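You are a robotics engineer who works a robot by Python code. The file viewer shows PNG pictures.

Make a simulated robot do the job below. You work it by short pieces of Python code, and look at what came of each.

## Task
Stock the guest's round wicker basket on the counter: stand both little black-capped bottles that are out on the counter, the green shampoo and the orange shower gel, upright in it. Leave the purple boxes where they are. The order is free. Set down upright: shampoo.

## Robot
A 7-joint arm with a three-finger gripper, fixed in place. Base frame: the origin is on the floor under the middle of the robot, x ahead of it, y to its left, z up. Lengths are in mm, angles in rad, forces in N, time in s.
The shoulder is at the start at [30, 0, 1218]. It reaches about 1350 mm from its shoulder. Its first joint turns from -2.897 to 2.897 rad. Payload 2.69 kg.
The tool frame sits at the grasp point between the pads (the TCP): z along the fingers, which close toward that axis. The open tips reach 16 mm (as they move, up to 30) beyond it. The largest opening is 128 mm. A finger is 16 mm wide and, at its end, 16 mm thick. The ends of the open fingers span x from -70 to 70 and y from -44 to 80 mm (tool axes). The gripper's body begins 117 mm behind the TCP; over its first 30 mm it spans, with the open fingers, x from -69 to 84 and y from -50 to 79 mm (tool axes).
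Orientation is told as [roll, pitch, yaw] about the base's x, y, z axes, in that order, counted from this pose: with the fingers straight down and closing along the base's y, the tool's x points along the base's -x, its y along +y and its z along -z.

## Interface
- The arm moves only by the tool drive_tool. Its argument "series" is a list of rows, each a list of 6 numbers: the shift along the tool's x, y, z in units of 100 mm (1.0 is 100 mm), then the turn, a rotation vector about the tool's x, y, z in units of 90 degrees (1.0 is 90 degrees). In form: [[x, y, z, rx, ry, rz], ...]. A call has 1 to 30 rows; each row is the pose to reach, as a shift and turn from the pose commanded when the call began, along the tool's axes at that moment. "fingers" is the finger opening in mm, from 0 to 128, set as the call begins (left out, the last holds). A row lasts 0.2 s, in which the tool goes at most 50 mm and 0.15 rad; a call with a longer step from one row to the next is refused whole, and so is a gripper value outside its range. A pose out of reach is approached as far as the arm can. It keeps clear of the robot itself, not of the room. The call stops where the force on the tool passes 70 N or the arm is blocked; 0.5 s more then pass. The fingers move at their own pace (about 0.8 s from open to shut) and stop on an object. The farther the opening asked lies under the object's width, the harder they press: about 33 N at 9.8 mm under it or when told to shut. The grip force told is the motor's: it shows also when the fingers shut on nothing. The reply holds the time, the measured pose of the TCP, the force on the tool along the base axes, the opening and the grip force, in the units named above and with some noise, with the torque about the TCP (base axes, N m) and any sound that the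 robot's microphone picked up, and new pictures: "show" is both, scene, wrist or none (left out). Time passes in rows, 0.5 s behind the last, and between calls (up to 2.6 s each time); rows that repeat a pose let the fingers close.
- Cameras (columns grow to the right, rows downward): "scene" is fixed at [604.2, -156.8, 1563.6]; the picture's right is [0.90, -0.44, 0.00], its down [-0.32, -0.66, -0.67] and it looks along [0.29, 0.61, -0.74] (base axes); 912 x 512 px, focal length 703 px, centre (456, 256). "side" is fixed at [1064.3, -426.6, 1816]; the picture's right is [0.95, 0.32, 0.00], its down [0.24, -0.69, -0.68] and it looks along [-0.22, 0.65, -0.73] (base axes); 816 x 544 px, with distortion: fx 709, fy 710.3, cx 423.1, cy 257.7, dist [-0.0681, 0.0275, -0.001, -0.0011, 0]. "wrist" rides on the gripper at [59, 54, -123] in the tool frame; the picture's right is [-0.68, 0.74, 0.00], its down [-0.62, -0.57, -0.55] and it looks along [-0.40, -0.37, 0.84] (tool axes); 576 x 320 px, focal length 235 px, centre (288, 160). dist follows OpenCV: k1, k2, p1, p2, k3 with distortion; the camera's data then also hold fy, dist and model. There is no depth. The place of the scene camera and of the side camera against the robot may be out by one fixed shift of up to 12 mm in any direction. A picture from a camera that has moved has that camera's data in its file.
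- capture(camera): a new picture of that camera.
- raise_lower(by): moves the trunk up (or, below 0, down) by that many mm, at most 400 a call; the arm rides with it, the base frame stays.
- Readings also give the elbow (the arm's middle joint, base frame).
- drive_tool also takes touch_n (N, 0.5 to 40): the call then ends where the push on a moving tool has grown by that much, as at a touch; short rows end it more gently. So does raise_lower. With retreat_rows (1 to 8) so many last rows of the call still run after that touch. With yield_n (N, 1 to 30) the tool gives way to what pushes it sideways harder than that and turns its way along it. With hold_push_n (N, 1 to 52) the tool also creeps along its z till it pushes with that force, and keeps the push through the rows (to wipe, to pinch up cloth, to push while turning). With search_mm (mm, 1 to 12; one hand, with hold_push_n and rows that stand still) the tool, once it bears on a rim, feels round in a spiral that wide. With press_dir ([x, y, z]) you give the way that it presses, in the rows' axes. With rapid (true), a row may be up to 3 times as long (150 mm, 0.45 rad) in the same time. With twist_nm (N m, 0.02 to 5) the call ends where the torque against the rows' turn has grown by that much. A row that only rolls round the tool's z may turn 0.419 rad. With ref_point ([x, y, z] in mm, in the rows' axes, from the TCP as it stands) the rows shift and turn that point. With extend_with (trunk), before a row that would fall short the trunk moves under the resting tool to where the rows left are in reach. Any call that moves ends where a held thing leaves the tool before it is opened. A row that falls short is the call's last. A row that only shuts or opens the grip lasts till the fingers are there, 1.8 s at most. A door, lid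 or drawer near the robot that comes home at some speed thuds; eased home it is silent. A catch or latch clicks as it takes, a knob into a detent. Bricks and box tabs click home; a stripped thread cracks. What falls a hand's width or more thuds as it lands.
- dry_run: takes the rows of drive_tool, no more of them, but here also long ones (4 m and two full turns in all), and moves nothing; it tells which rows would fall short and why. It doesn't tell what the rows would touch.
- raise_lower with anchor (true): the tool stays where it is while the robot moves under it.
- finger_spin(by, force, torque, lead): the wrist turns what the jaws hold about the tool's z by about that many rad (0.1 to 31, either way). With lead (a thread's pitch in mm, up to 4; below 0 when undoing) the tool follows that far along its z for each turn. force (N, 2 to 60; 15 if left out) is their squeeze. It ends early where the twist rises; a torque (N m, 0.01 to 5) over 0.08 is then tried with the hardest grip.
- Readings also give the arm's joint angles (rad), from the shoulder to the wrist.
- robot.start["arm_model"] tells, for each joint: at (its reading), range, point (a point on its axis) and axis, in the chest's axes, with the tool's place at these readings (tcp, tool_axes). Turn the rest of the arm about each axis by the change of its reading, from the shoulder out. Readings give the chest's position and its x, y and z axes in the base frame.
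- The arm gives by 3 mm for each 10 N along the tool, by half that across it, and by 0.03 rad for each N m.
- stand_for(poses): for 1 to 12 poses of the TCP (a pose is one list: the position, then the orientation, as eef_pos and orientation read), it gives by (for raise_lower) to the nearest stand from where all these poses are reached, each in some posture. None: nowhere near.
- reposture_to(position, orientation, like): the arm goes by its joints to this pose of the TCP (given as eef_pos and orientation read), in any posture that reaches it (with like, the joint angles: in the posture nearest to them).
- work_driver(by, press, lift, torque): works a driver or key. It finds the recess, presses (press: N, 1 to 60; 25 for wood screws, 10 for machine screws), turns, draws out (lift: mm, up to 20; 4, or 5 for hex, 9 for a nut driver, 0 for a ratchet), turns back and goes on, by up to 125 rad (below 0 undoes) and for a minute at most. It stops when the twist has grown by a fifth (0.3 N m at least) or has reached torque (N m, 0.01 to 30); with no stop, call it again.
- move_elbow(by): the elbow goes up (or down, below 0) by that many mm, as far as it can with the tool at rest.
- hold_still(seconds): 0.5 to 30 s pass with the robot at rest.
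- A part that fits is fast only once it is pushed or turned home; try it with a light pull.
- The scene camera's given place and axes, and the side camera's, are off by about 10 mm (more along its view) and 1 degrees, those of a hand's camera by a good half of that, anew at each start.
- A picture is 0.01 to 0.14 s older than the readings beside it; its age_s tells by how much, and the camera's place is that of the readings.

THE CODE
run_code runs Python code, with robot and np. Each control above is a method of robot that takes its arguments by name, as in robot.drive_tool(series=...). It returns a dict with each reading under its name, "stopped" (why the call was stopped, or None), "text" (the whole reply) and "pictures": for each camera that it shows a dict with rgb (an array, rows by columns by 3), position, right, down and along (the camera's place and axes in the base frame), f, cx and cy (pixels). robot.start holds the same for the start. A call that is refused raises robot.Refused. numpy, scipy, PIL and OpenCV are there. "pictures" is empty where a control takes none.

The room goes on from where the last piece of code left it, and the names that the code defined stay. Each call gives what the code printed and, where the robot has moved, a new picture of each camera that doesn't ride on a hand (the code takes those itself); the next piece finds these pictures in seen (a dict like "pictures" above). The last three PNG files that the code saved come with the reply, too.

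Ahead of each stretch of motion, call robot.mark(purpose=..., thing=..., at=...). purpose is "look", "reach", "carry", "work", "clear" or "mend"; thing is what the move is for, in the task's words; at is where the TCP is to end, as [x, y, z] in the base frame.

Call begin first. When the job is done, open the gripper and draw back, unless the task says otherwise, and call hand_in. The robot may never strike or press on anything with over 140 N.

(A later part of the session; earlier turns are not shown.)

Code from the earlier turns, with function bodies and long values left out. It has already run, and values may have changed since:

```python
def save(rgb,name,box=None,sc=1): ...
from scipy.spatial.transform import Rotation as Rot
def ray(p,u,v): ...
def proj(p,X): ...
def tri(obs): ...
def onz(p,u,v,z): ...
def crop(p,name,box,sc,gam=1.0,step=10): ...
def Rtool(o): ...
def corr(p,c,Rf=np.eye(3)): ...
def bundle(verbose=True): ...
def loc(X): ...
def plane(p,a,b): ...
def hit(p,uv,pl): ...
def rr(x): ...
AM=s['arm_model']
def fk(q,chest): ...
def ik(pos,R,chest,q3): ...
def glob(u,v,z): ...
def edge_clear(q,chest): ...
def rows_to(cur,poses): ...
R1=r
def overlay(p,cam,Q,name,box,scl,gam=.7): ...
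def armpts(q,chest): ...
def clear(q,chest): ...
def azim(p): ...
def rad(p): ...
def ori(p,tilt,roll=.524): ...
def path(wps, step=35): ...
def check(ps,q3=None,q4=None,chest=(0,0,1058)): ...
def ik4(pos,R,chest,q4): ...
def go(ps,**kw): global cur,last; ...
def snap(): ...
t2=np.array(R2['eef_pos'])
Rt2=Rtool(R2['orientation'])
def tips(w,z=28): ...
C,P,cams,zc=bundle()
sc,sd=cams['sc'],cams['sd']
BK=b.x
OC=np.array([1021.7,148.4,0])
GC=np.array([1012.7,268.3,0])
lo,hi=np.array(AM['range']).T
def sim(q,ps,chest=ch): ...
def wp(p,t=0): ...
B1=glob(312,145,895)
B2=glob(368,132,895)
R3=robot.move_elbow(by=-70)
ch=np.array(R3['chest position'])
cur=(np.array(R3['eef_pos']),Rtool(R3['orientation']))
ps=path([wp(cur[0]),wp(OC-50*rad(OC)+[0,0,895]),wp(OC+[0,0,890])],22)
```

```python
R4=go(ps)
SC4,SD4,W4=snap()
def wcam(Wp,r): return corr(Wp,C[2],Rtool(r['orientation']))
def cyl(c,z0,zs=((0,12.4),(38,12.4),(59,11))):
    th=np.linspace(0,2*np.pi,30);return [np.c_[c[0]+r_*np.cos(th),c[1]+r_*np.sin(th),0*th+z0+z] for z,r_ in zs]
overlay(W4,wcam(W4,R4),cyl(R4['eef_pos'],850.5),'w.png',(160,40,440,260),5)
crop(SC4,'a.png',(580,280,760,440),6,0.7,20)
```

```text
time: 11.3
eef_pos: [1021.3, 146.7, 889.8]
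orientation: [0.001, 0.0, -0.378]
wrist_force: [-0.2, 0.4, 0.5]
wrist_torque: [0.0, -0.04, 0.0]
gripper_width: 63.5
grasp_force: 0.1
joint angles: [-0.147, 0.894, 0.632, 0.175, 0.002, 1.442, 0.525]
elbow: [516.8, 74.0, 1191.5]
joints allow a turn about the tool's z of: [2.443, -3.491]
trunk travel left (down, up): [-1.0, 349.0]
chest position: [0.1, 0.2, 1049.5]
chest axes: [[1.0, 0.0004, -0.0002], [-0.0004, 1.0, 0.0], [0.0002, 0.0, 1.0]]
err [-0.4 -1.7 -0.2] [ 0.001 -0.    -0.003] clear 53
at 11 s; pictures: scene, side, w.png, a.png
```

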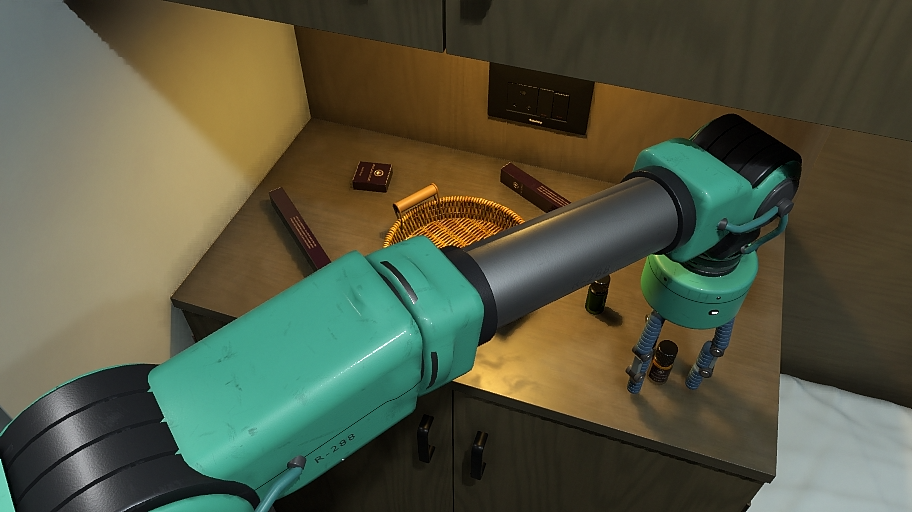

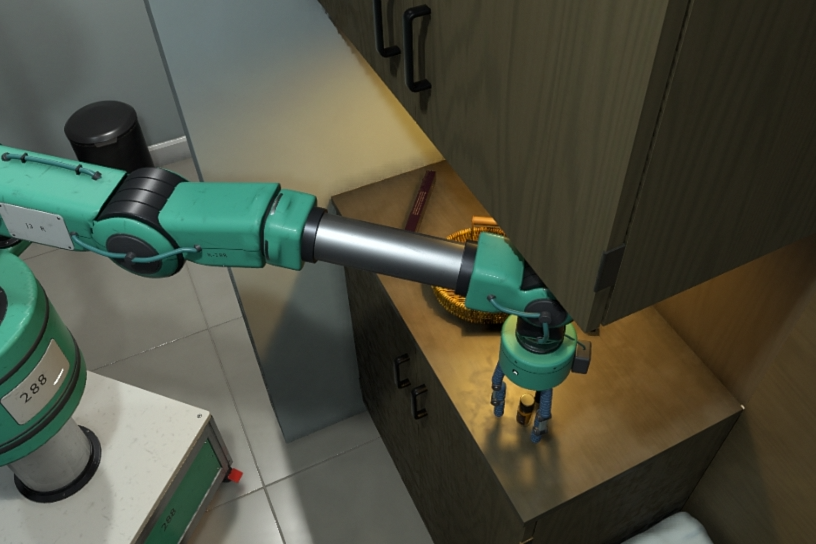

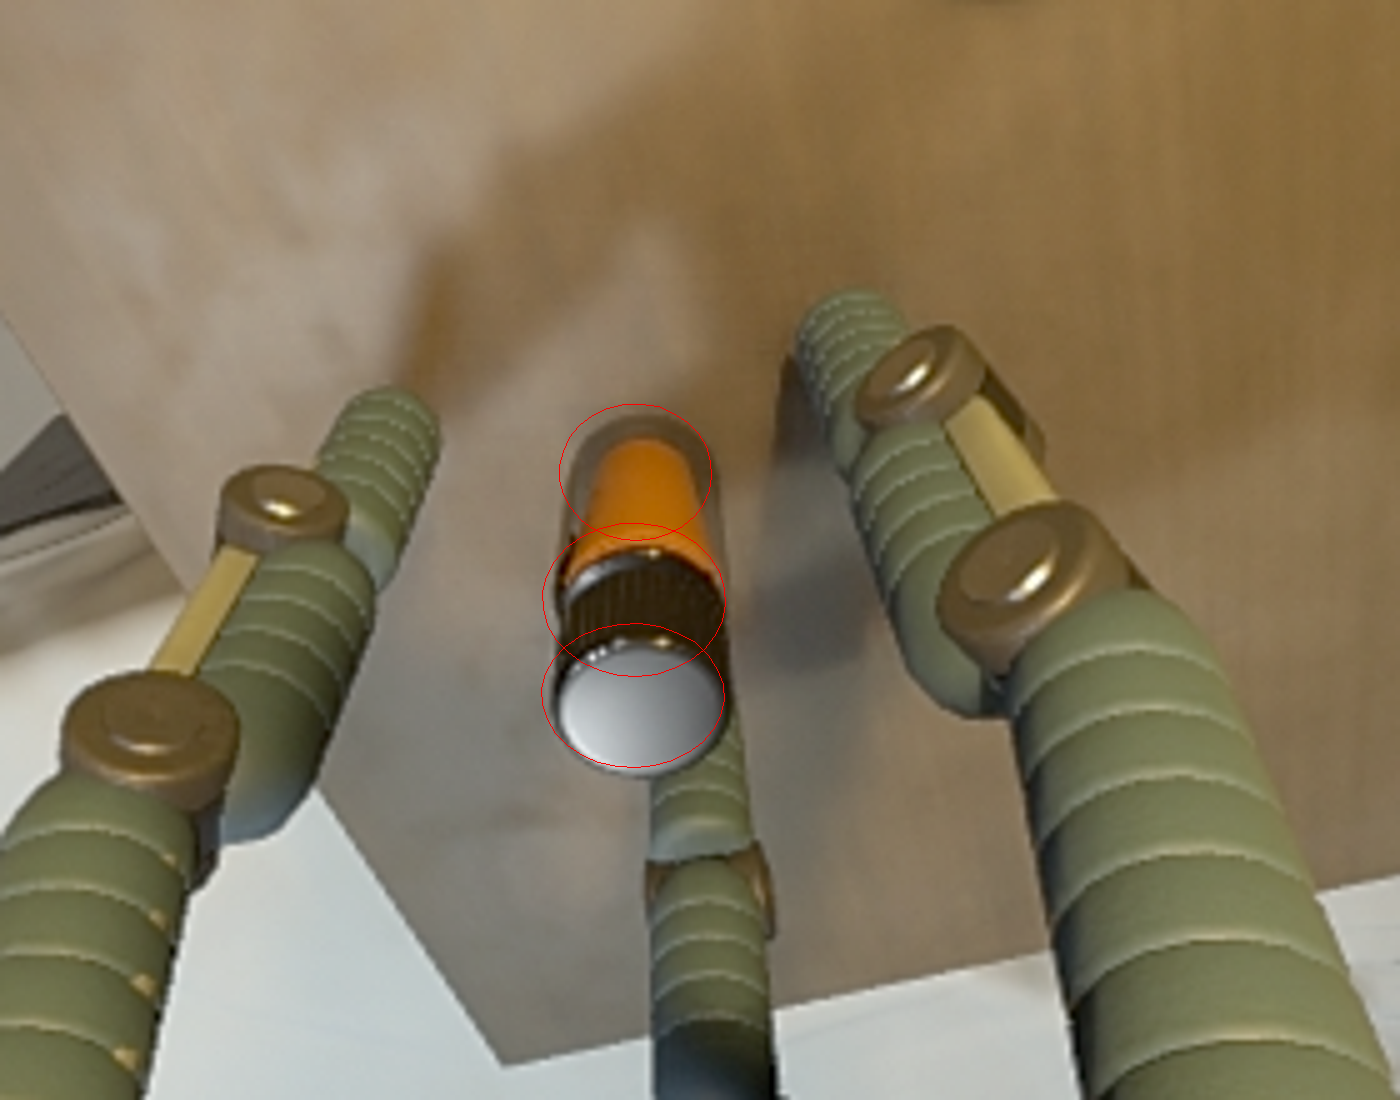

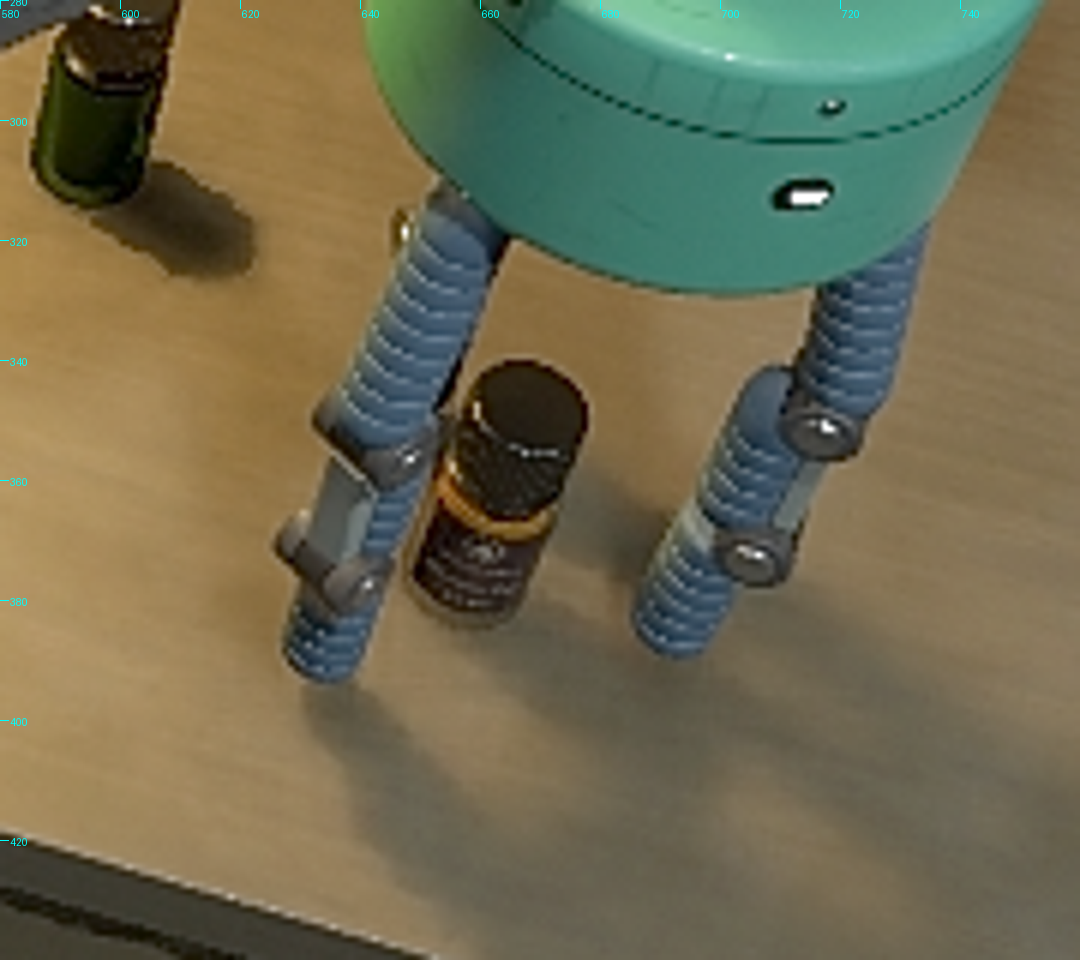

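```python
R5=go([cur],fingers=18)
SC5,SD5,W5=snap()
overlay(W5,wcam(W5,R5),cyl(R5['eef_pos'],850.5),'w.png',(160,40,440,260),4)
bk=BK[:2]
H1,H2=P['h1'],P['h2'];H3=np.r_[2*bk-H1[:2],H1[2]];H4=np.r_[2*bk-H2[:2],H2[2]]
th=np.linspace(0,2*np.pi,240);T=np.linspace(0,1,25)[:,None]
OBST=[(np.c_[bk[0]+BK[3]*np.cos(th),bk[1]+BK[3]*np.sin(th),0*th+z],5) for z in(891,880,868)]+[(H1+(H2-H1)*T,8),(H3+(H4-H3)*T,8)]
def bottle(c,z0): return (np.c_[np.tile(c[:2],(10,1)),np.linspace(z0+5,z0+53,10)],12.5)
from scipy.spatial.distance import cdist
def low(p,R,w,held,extra=()):
    parts=[(np.vstack([tips(w,z) for z in np.arange(25,-45,-5)]),8.5),(np.vstack([tips(w+16,z) for z in(-5,-20,-40)]),11)]
    if held:
        a=np.linspace(0,6.28,16);parts.append((np.c_[12.4*np.cos(a),12.4*np.sin(a),0*a+40],0))
    return round(min(cdist(p+Q@R.T,Ob).min()-r1-r2 for Q,r1 in parts for Ob,r2 in OBST+list(extra)))
print(loc(np.r_[bk,0]),loc(H1),loc(H2),loc(H3),loc(H4))
B1=glob(309,152,895);B2=glob(366,134,895)
def report(wps,q,w,held,extra=()):
    pf=path(wps,12);qs=sim(q,pf,ch)
    print('cab',[clear(q,ch) for q in qs]);print('low',[low(p,R,w,held,extra) for p,R in pf]);print(qs[-1].round(2),np.max(qs,0).round(2))
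    return qs[-1]
Wc=[wp(cur[0]),wp(OC+[-3,0,912],2),wp(glob(530,55,945),14),wp(glob(400,40,962),22),wp(glob(325,75,962),26),wp(glob(308,128,948),22),wp(B1+[0,0,22],7),wp(B1+[0,0,7],0)]
report(Wc,R5['joint angles'],25,True,[bottle(GC,850)])
```

```text
time: 13.2
eef_pos: [1021.7, 146.8, 890.3]
orientation: [0.001, 0.0, -0.371]
wrist_force: [-0.2, 0.3, 0.3]
mean force: [-0.01, 0.07, 0.14]
wrist_torque: [0.0, 0.0, 0.0]
gripper_width: 23.1
grasp_force: 15.2
joint angles: [-0.147, 0.895, 0.628, 0.175, 0.002, 1.443, 0.518]
elbow: [517.0, 74.0, 1188.2]
joints allow a turn about the tool's z of: [2.443, -3.491]
trunk travel left (down, up): [2.0, 352.0]
chest position: [0.0, 0.2, 1049.5]
chest axes: [[1.0, 0.0004, -0.0001], [-0.0004, 1.0, 0.0], [0.0001, 0.0, 1.0]]
err [ 0.  -1.6  0.3] [ 0.001 -0.     0.004] clear 51
[342.4 167.    0. ] [413.9  97.5 910.2] [442.8 158.4 908.2] [270.8 236.4 910.2] [241.9 175.6 908.2]
cab [48, 40, 31, 26, 21, 18, 16, 14, 14, 15, 14, 13, 13, 14, 16, 18, 21, 24, 27, 30, 33, 36, 38, 40, 41, 42, 43, 43, 43, 41, 38, 33, 27, 21, 19, 19, 17, 15, 13, 11, 9, 8, 9, 8, 10, 13, 13, 15]
low [72, 72, 72, 72, 71, 69, 67, 66, 64, 63, 63, 65, 67, 71, 72, 64, 55, 47, 41, 35, 32, 31, 32, 30, 30, 30, 28, 26, 25, 25, 26, 26, 25, 26, 28, 30, 31, 32, 33, 33, 34, 32, 29, 28, 26, 26, 25, 25]
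[-0.47  0.53  0.97  0.32  0.    1.32  0.52] [-0.15  0.88  1.48  0.6   0.    1.44  0.52]
at 13 s; pictures: scene, side, w.png
```

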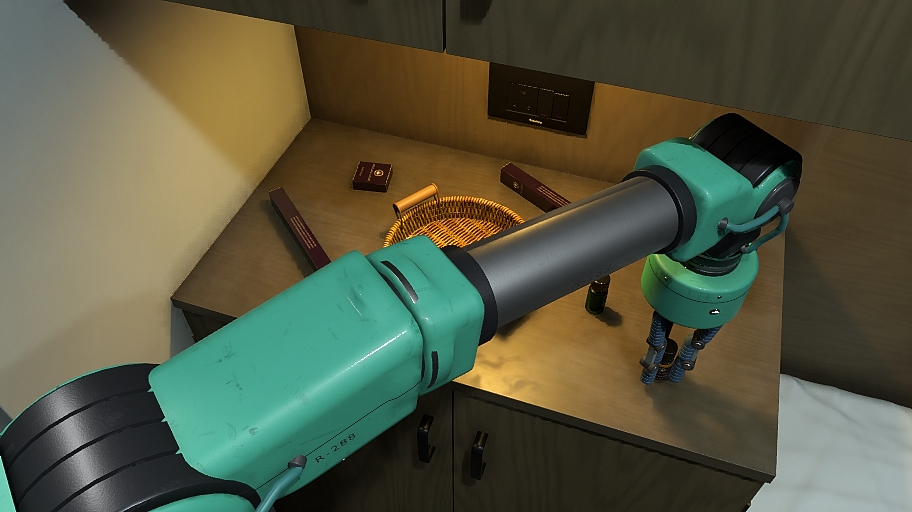

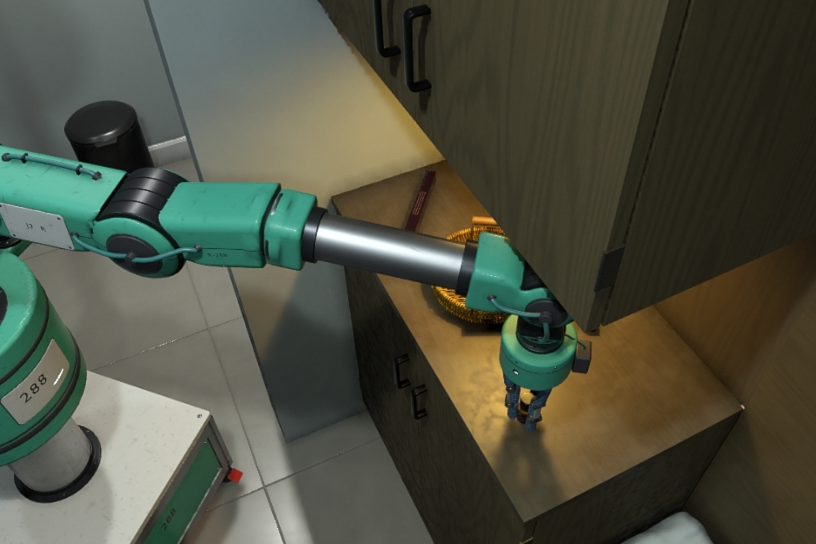

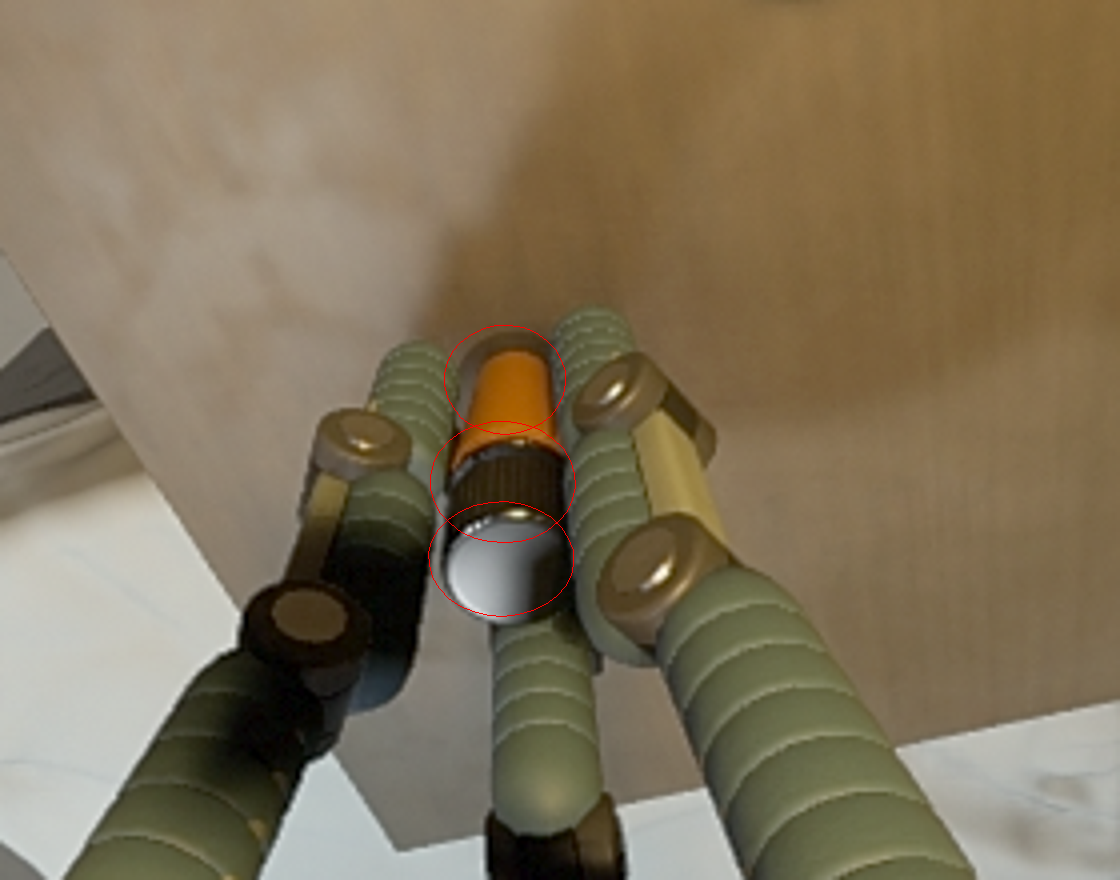

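```python
B1=glob(312,143,895);B2=glob(369,128,895)
Wc=[wp(cur[0]),wp(OC+[-6,0,906],3),wp(glob(530,45,930),14),wp(glob(410,35,950),22),wp(glob(330,72,954),26),wp(glob(312,122,946),25)]
Wd=[Wc[-1],wp(B1+[0,0,20],15),wp(B1+[0,0,8],5),wp(B1+[0,0,6],0)]
q=report(Wc,R5['joint angles'],25,True,[bottle(GC,850)])
report(Wd,q,25,True)
print(check(path(Wc,20),q3=.3,chest=ch))
print(robot.dry_run(series=rows_to(cur,path(Wc,34)+path(Wd,25)))['text'])
```

```text
cab [48, 42, 35, 32, 30, 28, 28, 28, 29, 29, 29, 29, 31, 33, 35, 37, 39, 42, 45, 47, 49, 50, 51, 52, 52, 53, 52, 51, 49, 45, 41, 36, 32, 30, 29, 29]
low [72, 71, 71, 70, 69, 67, 66, 66, 67, 69, 71, 74, 77, 75, 67, 61, 52, 44, 37, 32, 29, 28, 28, 28, 24, 21, 19, 17, 16, 17, 18, 17, 19, 22, 26, 29]
[-0.45  0.01  1.4   0.51  0.    0.79  0.52] [-0.15  0.87  1.49  0.61  0.    1.43  0.52]
cab [30, 30, 29, 28, 26, 24, 24, 21, 22, 20, 19, 17, 17, 16]
low [29, 29, 27, 25, 24, 23, 22, 21, 20, 19, 19, 19, 20, 20]
[-0.46  0.5   1.    0.33  0.    1.31  0.52] [-0.45  0.5   1.39  0.5   0.    1.31  0.52]
[33, 22, 16, 15, 16, 20, 25, 29, 33, 36, 40, 44, 48, 50, 52, 53, 53, 50, 45, 38, 31, 24, 19]
every row is in reach
at 13 s; pictures: scene, side
```

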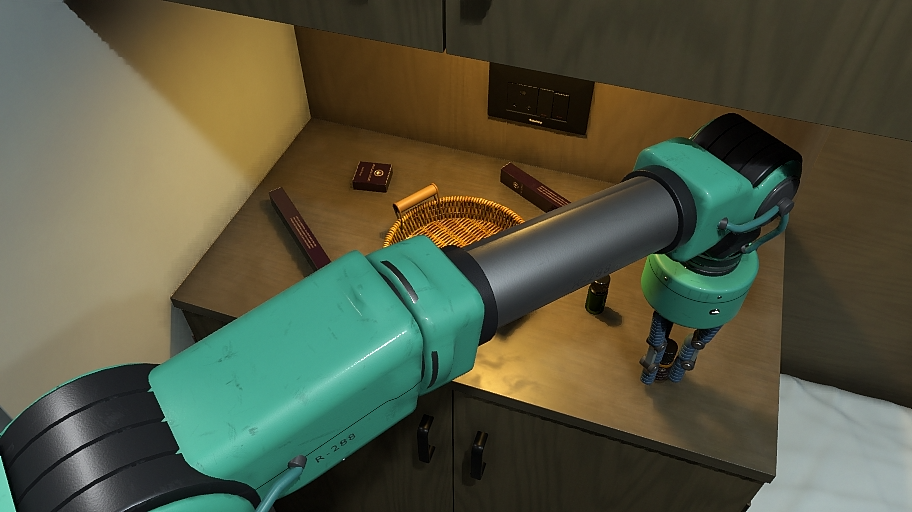

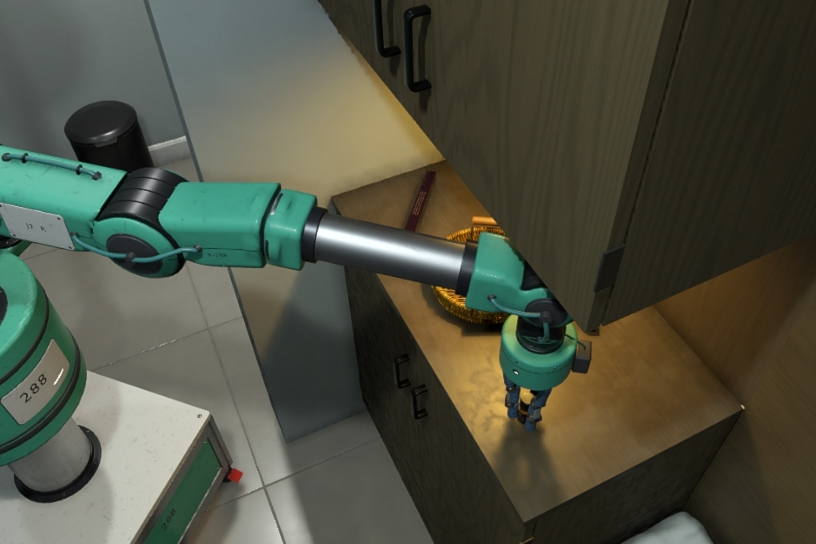

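```python
cur=(cur[0]+[-.2,-1.6,0],cur[1])
Wc=[wp(cur[0]),wp(cur[0]+[-6,0,16],3),wp(glob(530,45,930),14),wp(glob(410,35,954),22),wp(glob(330,72,958),26),wp(glob(312,122,946),25)]
robot.mark(purpose='carry',thing='orange shower gel',at=[float(x) for x in B1])
R6=go(path(Wc,32))
SC6,SD6,W6=snap()
ch=np.array(R6['chest position'])
overlay(W6,wcam(W6,R6),[OBST[0][0]]+cyl(B1,855)[:1],'w.png',(0,0,576,320),3)
report(Wd,R6['joint angles'],25,True)
```

```text
time: 17.0
eef_pos: [834.1, 392.2, 946.5]
orientation: [0.226, -0.38, -0.111]
wrist_force: [-1.1, -0.9, -0.7]
wrist_torque: [0.04, 0.02, -0.01]
gripper_width: 23.1
grasp_force: 15.2
joint angles: [-0.454, 0.023, 1.319, 0.602, -0.003, 0.756, 0.522]
elbow: [284.9, 121.5, 1346.0]
joints allow a turn about the tool's z of: [2.443, -3.491]
trunk travel left (down, up): [2.0, 352.0]
chest position: [0.0, 0.2, 1049.4]
chest axes: [[1.0, 0.0004, -0.0001], [-0.0004, 1.0, -0.0001], [0.0001, 0.0001, 1.0]]
err [-0.3  2.   0.5] [-0.004 -0.005  0.004] clear 29
cab [29, 28, 27, 26, 24, 22, 20, 19, 19, 17, 16, 14, 13, 13]
low [29, 29, 27, 25, 24, 23, 22, 21, 20, 19, 19, 19, 20, 20]
[-0.46  0.51  0.95  0.4   0.    1.29  0.52] [-0.45  0.51  1.31  0.59  0.    1.29  0.52]
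at 17 s; pictures: scene, side, w.png
```

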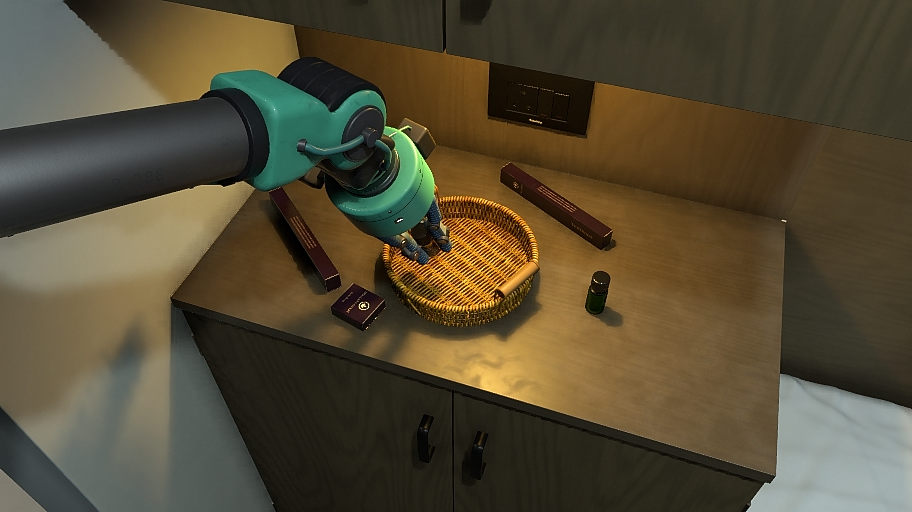

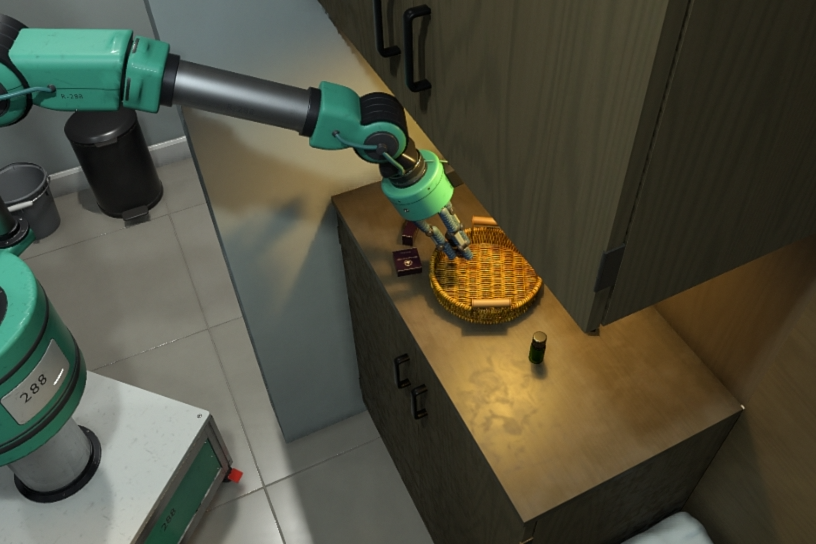

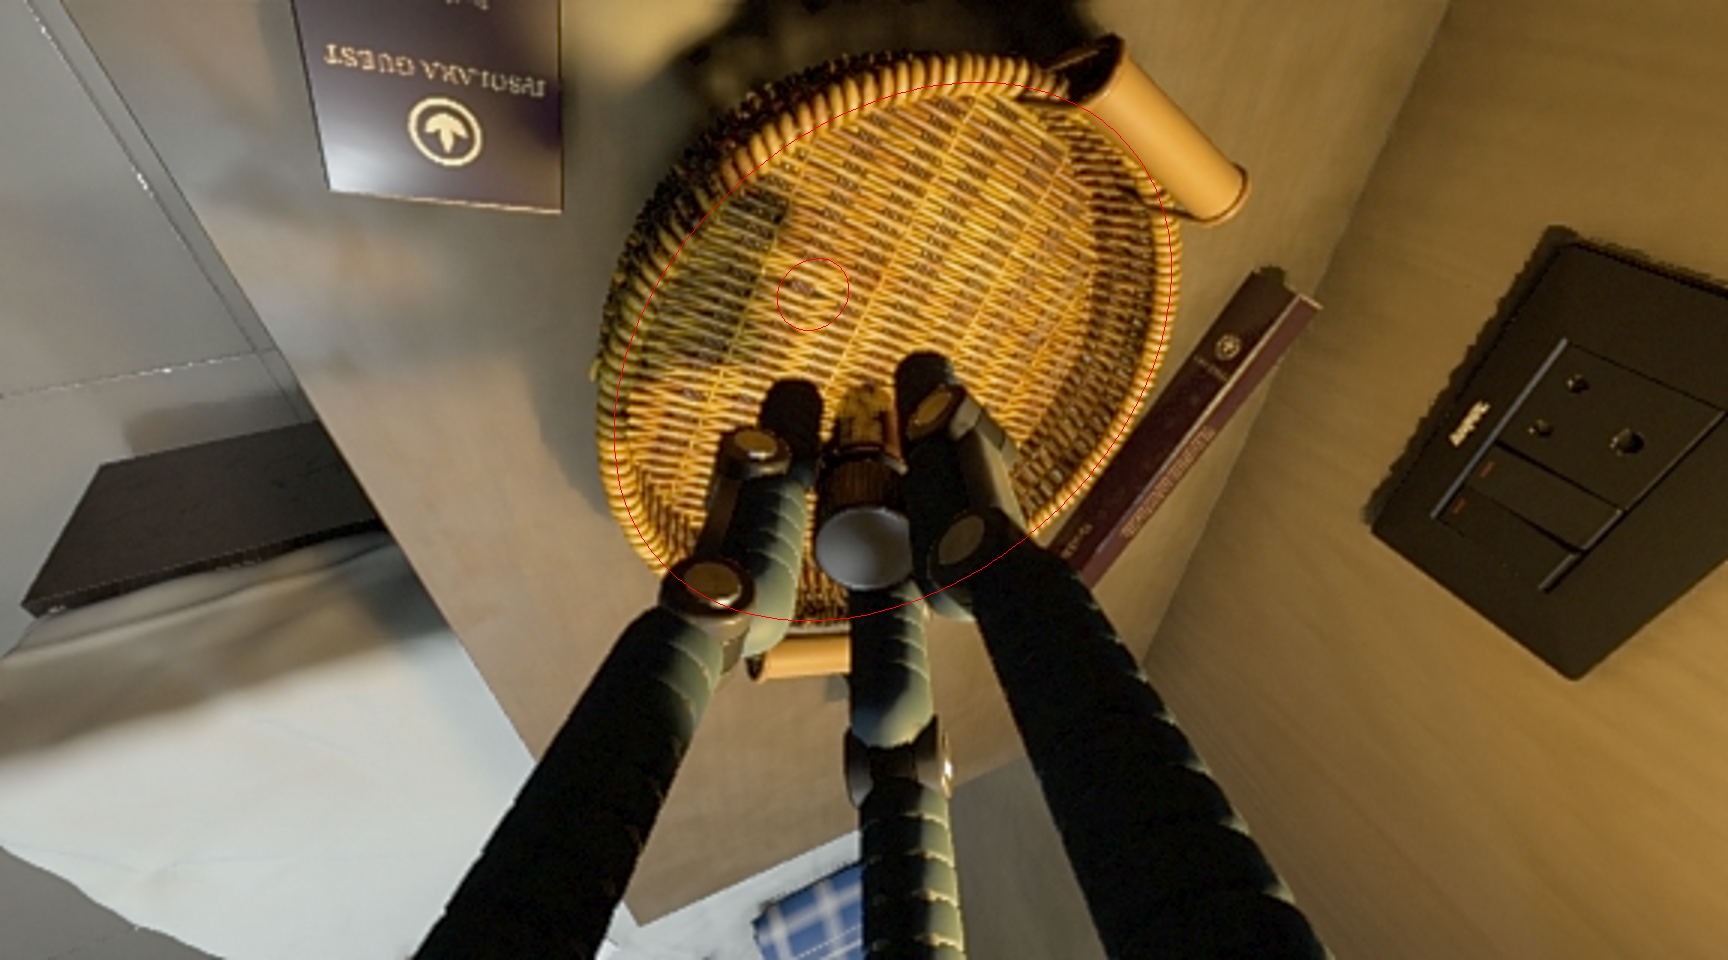

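```python
print('dark spot',tri([(sc,370+415/7,170+740/7),(sd,410+372/7,200+508/7),(wcam(W6,R6),266.7,96)]))
B1=glob(313,141,895)
Wd=[Wc[-1],wp(B1+[0,0,20],15),wp(B1+[0,0,9],5),wp(B1+[0,0,7],0)]
q=report(Wd,R6['joint angles'],25,True)
def out(B): r_=rad(B);return [wp(B),wp(B-2*r_+[0,0,10],7),wp(B-9*r_+[0,0,31],18),wp(B-22*r_+[0,0,58],27),wp(B-70*r_+[0,0,72],28)]
report(out(B1),q,48,False,[bottle(B1,855)])
```

```text
dark spot (array([843.5, 405.2, 856.2]), [0.7, 1.3, 1.0])
cab [29, 29, 28, 27, 24, 22, 21, 19, 19, 17, 15, 13, 13, 12]
low [29, 29, 27, 25, 23, 22, 21, 20, 19, 19, 19, 19, 19, 19]
[-0.46  0.5   0.95  0.4   0.    1.29  0.52] [-0.45  0.5   1.31  0.6   0.    1.29  0.52]
cab [18, 17, 17, 18, 18, 17, 19, 21, 22, 24, 27, 30, 29, 28, 27, 30, 35, 41, 44]
low [6, 6, 7, 7, 8, 9, 9, 9, 10, 10, 11, 13, 16, 20, 19, 20, 25, 30, 33]
[-0.46 -0.19  1.43  0.72  0.    0.69  0.52] [-0.46  0.49  1.43  0.72  0.    1.26  0.52]
at 17 s; pictures: none, as the robot has not moved
```

```python
R7=go(path(Wd,22))
if R7['stopped'] is None and np.linalg.norm(R7['wrist_force'])<3:
    R8=go([(B1+[0,0,z],ori(B1,0)) for z in np.arange(5.5,-5,-1.5)],touch_n=2)
SC8,SD8,W8=snap()
overlay(W8,wcam(W8,last),cyl(last['eef_pos'],last['eef_pos'][2]-39.8),'w.png',(160,40,440,260),4)
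```

```text
time: 19.3
eef_pos: [846.9, 402.7, 900.6]
orientation: [-0.002, 0.001, -0.066]
wrist_force: [0.4, -0.4, -1.2]
wrist_torque: [0.0, -0.05, -0.01]
gripper_width: 23.1
grasp_force: 16.0
joint angles: [-0.457, 0.503, 0.937, 0.419, -0.002, 1.285, 0.524]
elbow: [401.1, 182.5, 1283.2]
joints allow a turn about the tool's z of: [2.443, -3.491]
trunk travel left (down, up): [2.0, 352.0]
chest position: [-0.1, 0.2, 1049.4]
chest axes: [[1.0, 0.0004, 0.0001], [-0.0004, 1.0, -0.0001], [-0.0001, 0.0001, 1.0]]
err [-1.7 -0.2 -1.4] [-0.002  0.001  0.001] clear 12
time: 21.4
eef_pos: [847.8, 403.4, 893.7]
orientation: [-0.002, -0.001, -0.066]
wrist_force: [-0.7, -0.6, 2.8]
wrist_torque: [-0.02, 0.02, -0.03]
gripper_width: 23.1
grasp_force: 15.2
joint angles: [-0.457, 0.508, 0.941, 0.422, -0.002, 1.274, 0.522]
elbow: [399.8, 183.6, 1282.1]
joints allow a turn about the tool's z of: [2.443, -3.491]
trunk travel left (down, up): [2.0, 352.0]
chest position: [-0.1, 0.2, 1049.5]
chest axes: [[1.0, 0.0004, 0.0], [-0.0004, 1.0, 0.0], [0.0, 0.0, 1.0]]
stopped in row 7: the force on the tool changed by as much as was asked; the commanded pose now lies on the row's line, as far along as the tool got
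err [-0.8  0.5  2.2] [-0.002 -0.001  0.001] clear 19
at 21 s; pictures: scene, side, w.png
```

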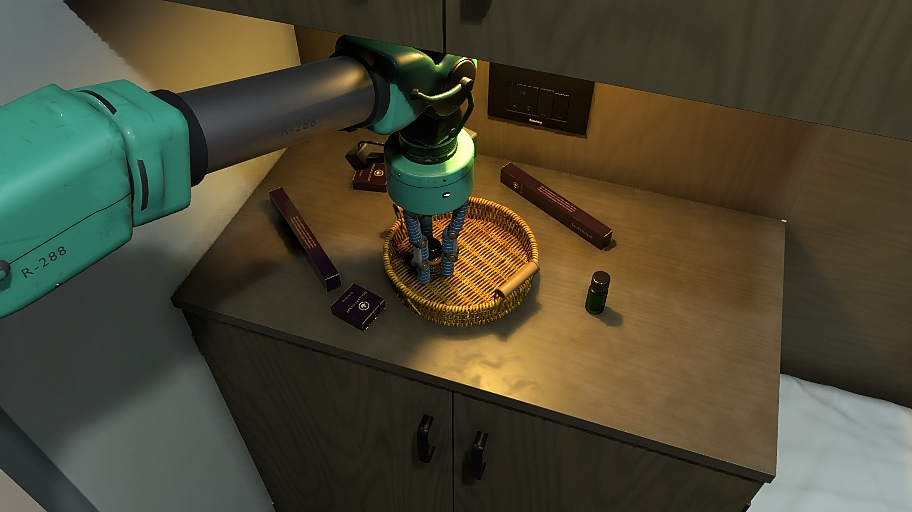

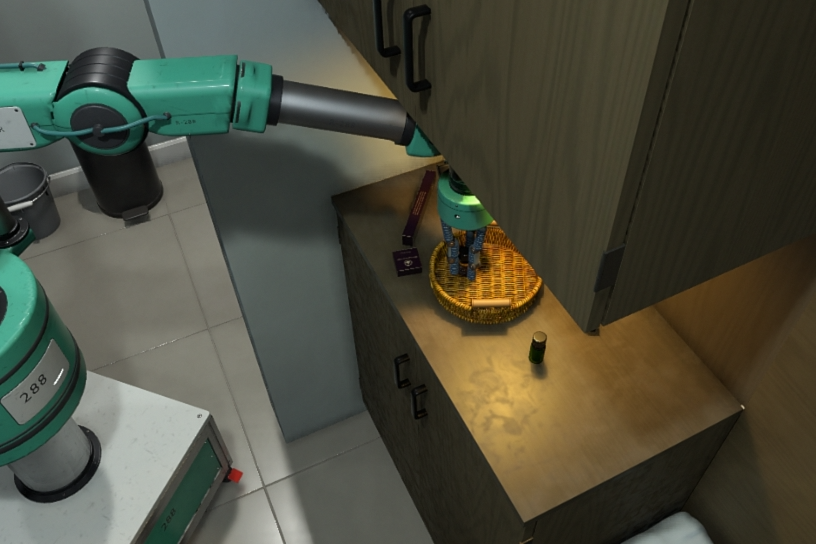

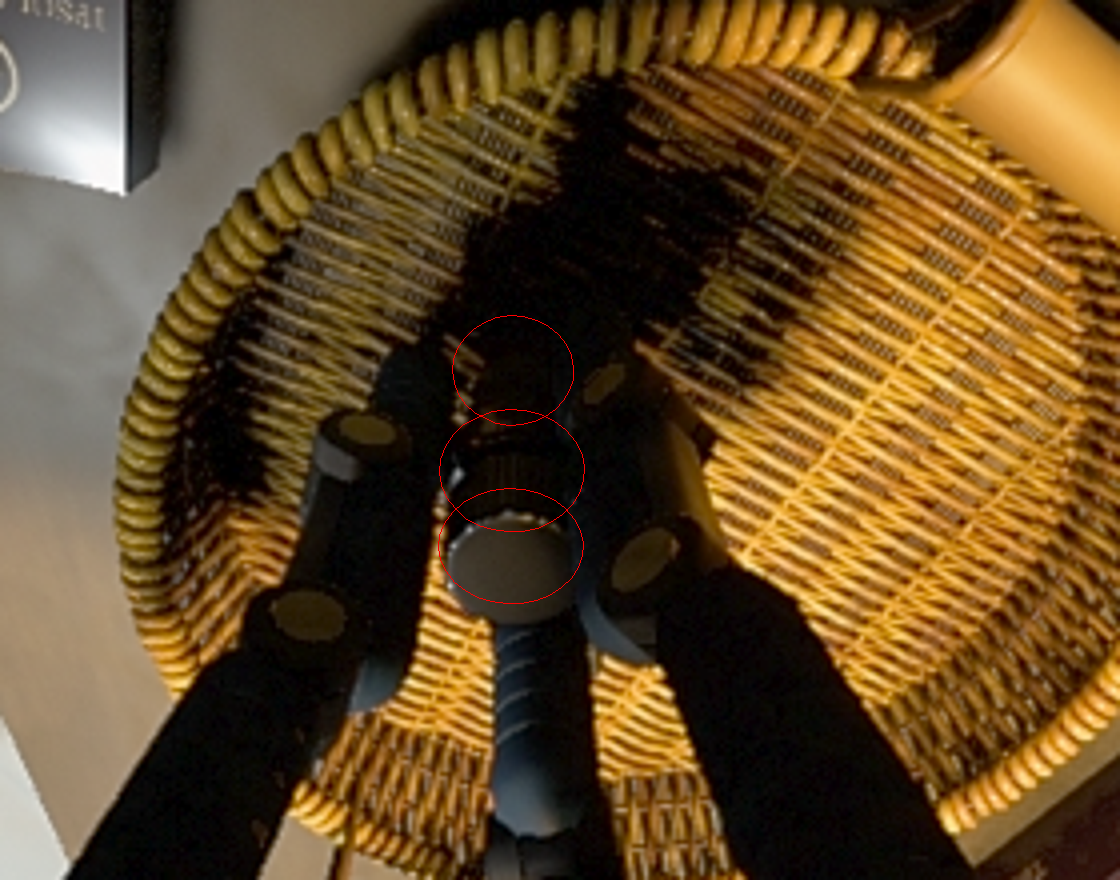

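```python
B1=np.array(R8['eef_pos']);cur=(B1+[.4,-.2,0],ori(B1,0))
Wo=out(cur[0])
robot.mark(purpose='clear',thing='orange shower gel',at=[float(x) for x in Wo[-1][:3]])
R9=go([cur],fingers=50)
SC9,SD9,W9=snap()
overlay(W9,wcam(W9,last),cyl(B1,854),'w.png',(160,40,440,260),4,.5)
Wg=[wp(glob(380,35,955),20),wp(glob(470,55,917),7),wp(GC-60*rad(GC)+[0,0,896],0),wp(GC+[0,0,890],0)]
report(Wo+Wg,R9['joint angles'],50,False,[bottle(B1,854)])
ps=path(Wo+Wg,30);print(len(ps),robot.dry_run(series=rows_to(cur,ps))['text'])
```

```text
time: 22.1
eef_pos: [848.1, 403.0, 891.6]
orientation: [-0.002, 0.001, -0.066]
wrist_force: [-1.0, -0.9, 0.0]
mean force: [-0.34, -0.15, 1.35]
wrist_torque: [0.0, -0.01, -0.02]
gripper_width: 49.6
grasp_force: 0.0
joint angles: [-0.457, 0.508, 0.941, 0.422, -0.002, 1.271, 0.522]
elbow: [399.0, 181.1, 1280.7]
joints allow a turn about the tool's z of: [2.443, -3.491]
trunk travel left (down, up): [2.0, 352.0]
chest position: [0.1, 0.2, 1049.4]
chest axes: [[1.0, 0.0004, -0.0002], [-0.0004, 1.0, -0.0001], [0.0002, 0.0001, 1.0]]
err [-0.1 -0.2 -2.1] [-0.002  0.001 -0.   ] clear 19
cab [18, 17, 17, 18, 19, 17, 19, 22, 23, 25, 28, 31, 30, 29, 29, 33, 41, 45, 47, 49, 50, 49, 49, 47, 45, 43, 40, 37, 34, 31, 28, 26, 25, 26, 28, 27, 26, 26, 25, 25, 29, 31, 32, 33, 36, 38, 41, 44, 45]
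low [5, 5, 5, 5, 6, 7, 8, 10, 10, 11, 12, 14, 17, 17, 17, 21, 29, 32, 33, 34, 36, 37, 40, 39, 37, 34, 32, 30, 27, 22, 16, 13, 12, 15, 17, 18, 19, 19, 18, 17, 16, 15, 15, 18, 24, 32, 42, 48, 50]
[-0.27  0.99  0.51  0.17  0.    1.47  0.52] [-0.26  0.99  1.41  0.76  0.    1.47  0.52]
21 every row is in reach
at 22 s; pictures: scene, side, w.png
```

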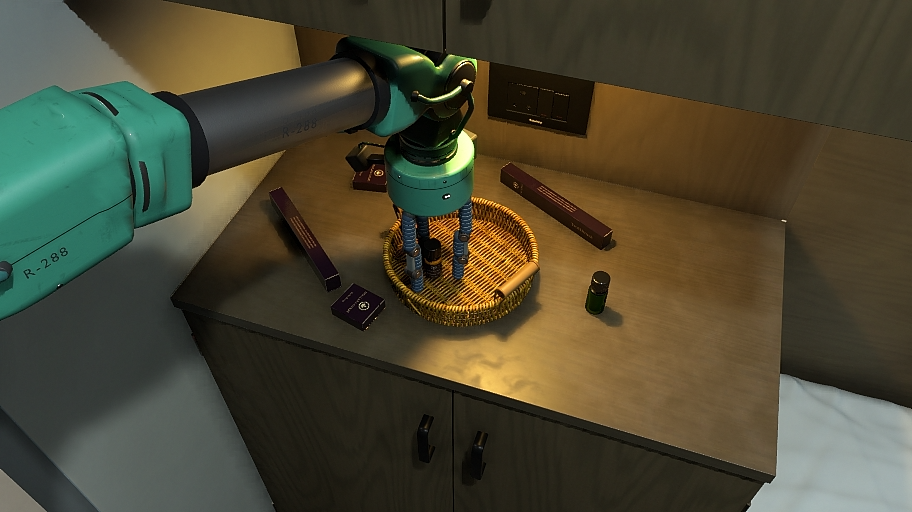

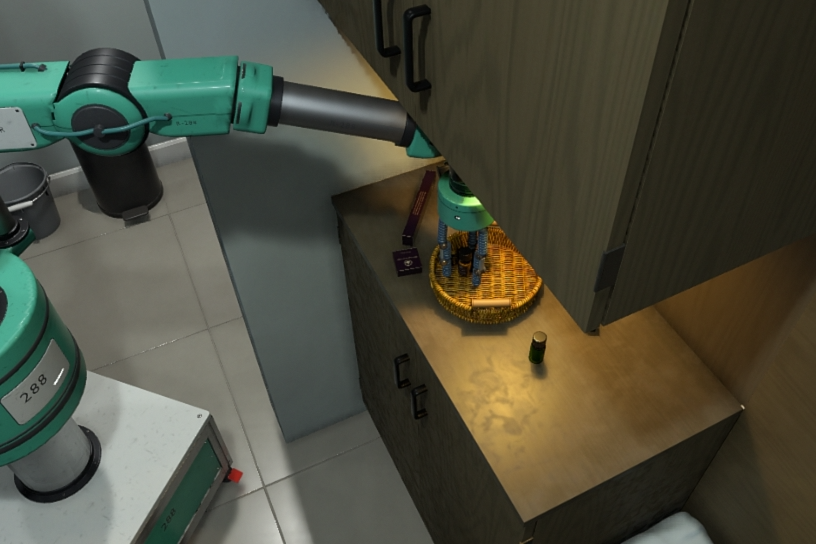

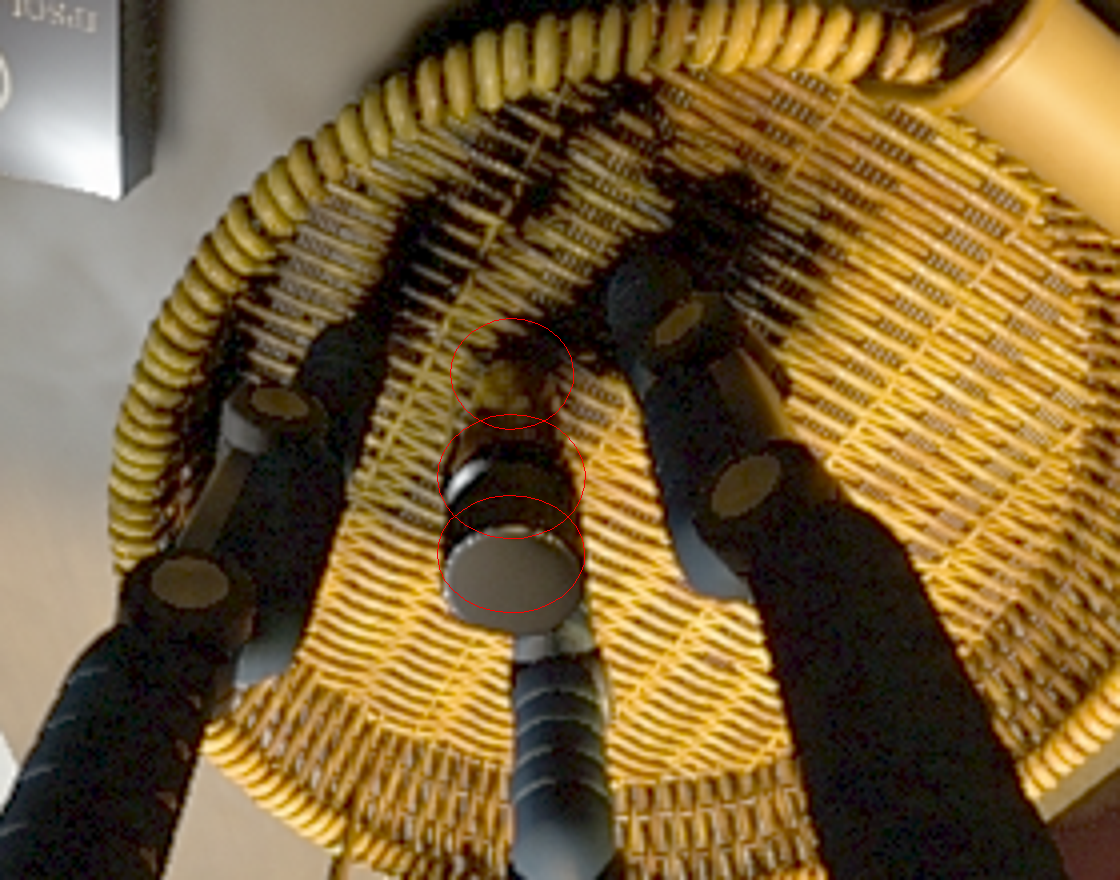

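```python
cur=(np.array([848.2,403.1,891.8]),ori(B1,0))
Wo[0]=wp(cur[0])
R10=go(path(Wo,24))
if R10['stopped'] is None:
    robot.mark(purpose='reach',thing='green shampoo',at=[1012.7,268.3,890])
    Wg=[Wo[-1],wp(glob(385,30,956),20),wp(glob(478,48,920),8),wp(GC-58*rad(GC)+[0,0,895],0)]
    report(Wg,R10['joint angles'],56,False,[bottle(B1,854),bottle(GC,850)])
    R11=go(path(Wg,32),fingers=56)
    SC11,SD11,W11=snap()
    overlay(W11,wcam(W11,last),cyl(GC,850.5),'w.png',(0,0,576,320),3,.6)
    overlay(SD11,sd,[np.array(last['eef_pos'])+np.vstack([tips(55.5),tips(55.5)[:1]])@Rtool(last['orientation']).T]+cyl(GC,850.5),'b.png',(420,220,600,400),6)
```

```text
time: 24.7
eef_pos: [786.2, 372.8, 965.7]
orientation: [0.26, -0.421, -0.121]
wrist_force: [-0.8, 0.2, 0.6]
wrist_torque: [0.02, 0.0, 0.01]
gripper_width: 49.6
grasp_force: 0.1
joint angles: [-0.457, -0.178, 1.4, 0.756, 0.002, 0.674, 0.522]
elbow: [232.6, 98.5, 1376.0]
joints allow a turn about the tool's z of: [2.443, -3.491]
trunk travel left (down, up): [2.0, 352.0]
chest position: [-0.2, 0.1, 1049.4]
chest axes: [[1.0, 0.0004, 0.0001], [-0.0004, 1.0, 0.0], [-0.0001, 0.0, 1.0]]
err [0.8 0.5 0. ] [-0.    -0.002  0.001] clear 45
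cab [45, 47, 48, 49, 50, 50, 49, 48, 47, 44, 42, 39, 36, 33, 30, 28, 27, 27, 28, 28, 28, 27, 26, 26, 27, 32, 32, 32]
low [33, 34, 37, 39, 42, 43, 41, 39, 37, 35, 34, 32, 27, 21, 18, 17, 20, 24, 26, 27, 28, 28, 27, 25, 21, 18, 15, 13]
[-0.27  0.69  0.79  0.31  0.    1.35  0.52] [-0.25  0.69  1.4   0.76  0.    1.35  0.52]
time: 27.6
eef_pos: [956.8, 252.6, 894.3]
orientation: [-0.001, 0.002, -0.256]
wrist_force: [1.0, -0.6, 0.0]
wrist_torque: [0.01, 0.0, -0.02]
gripper_width: 55.5
grasp_force: 0.0
joint angles: [-0.267, 0.693, 0.808, 0.281, 0.002, 1.361, 0.522]
elbow: [466.0, 122.4, 1237.6]
joints allow a turn about the tool's z of: [2.443, -3.491]
trunk travel left (down, up): [2.0, 352.0]
chest position: [-0.1, -0.3, 1050.6]
chest axes: [[1.0, 0.0004, -0.0001], [-0.0004, 1.0, 0.0], [0.0001, 0.0, 1.0]]
err [ 0.1 -0.4 -0.7] [-0.     0.002  0.001] clear 34
at 28 s; pictures: scene, side, w.png, b.png
```

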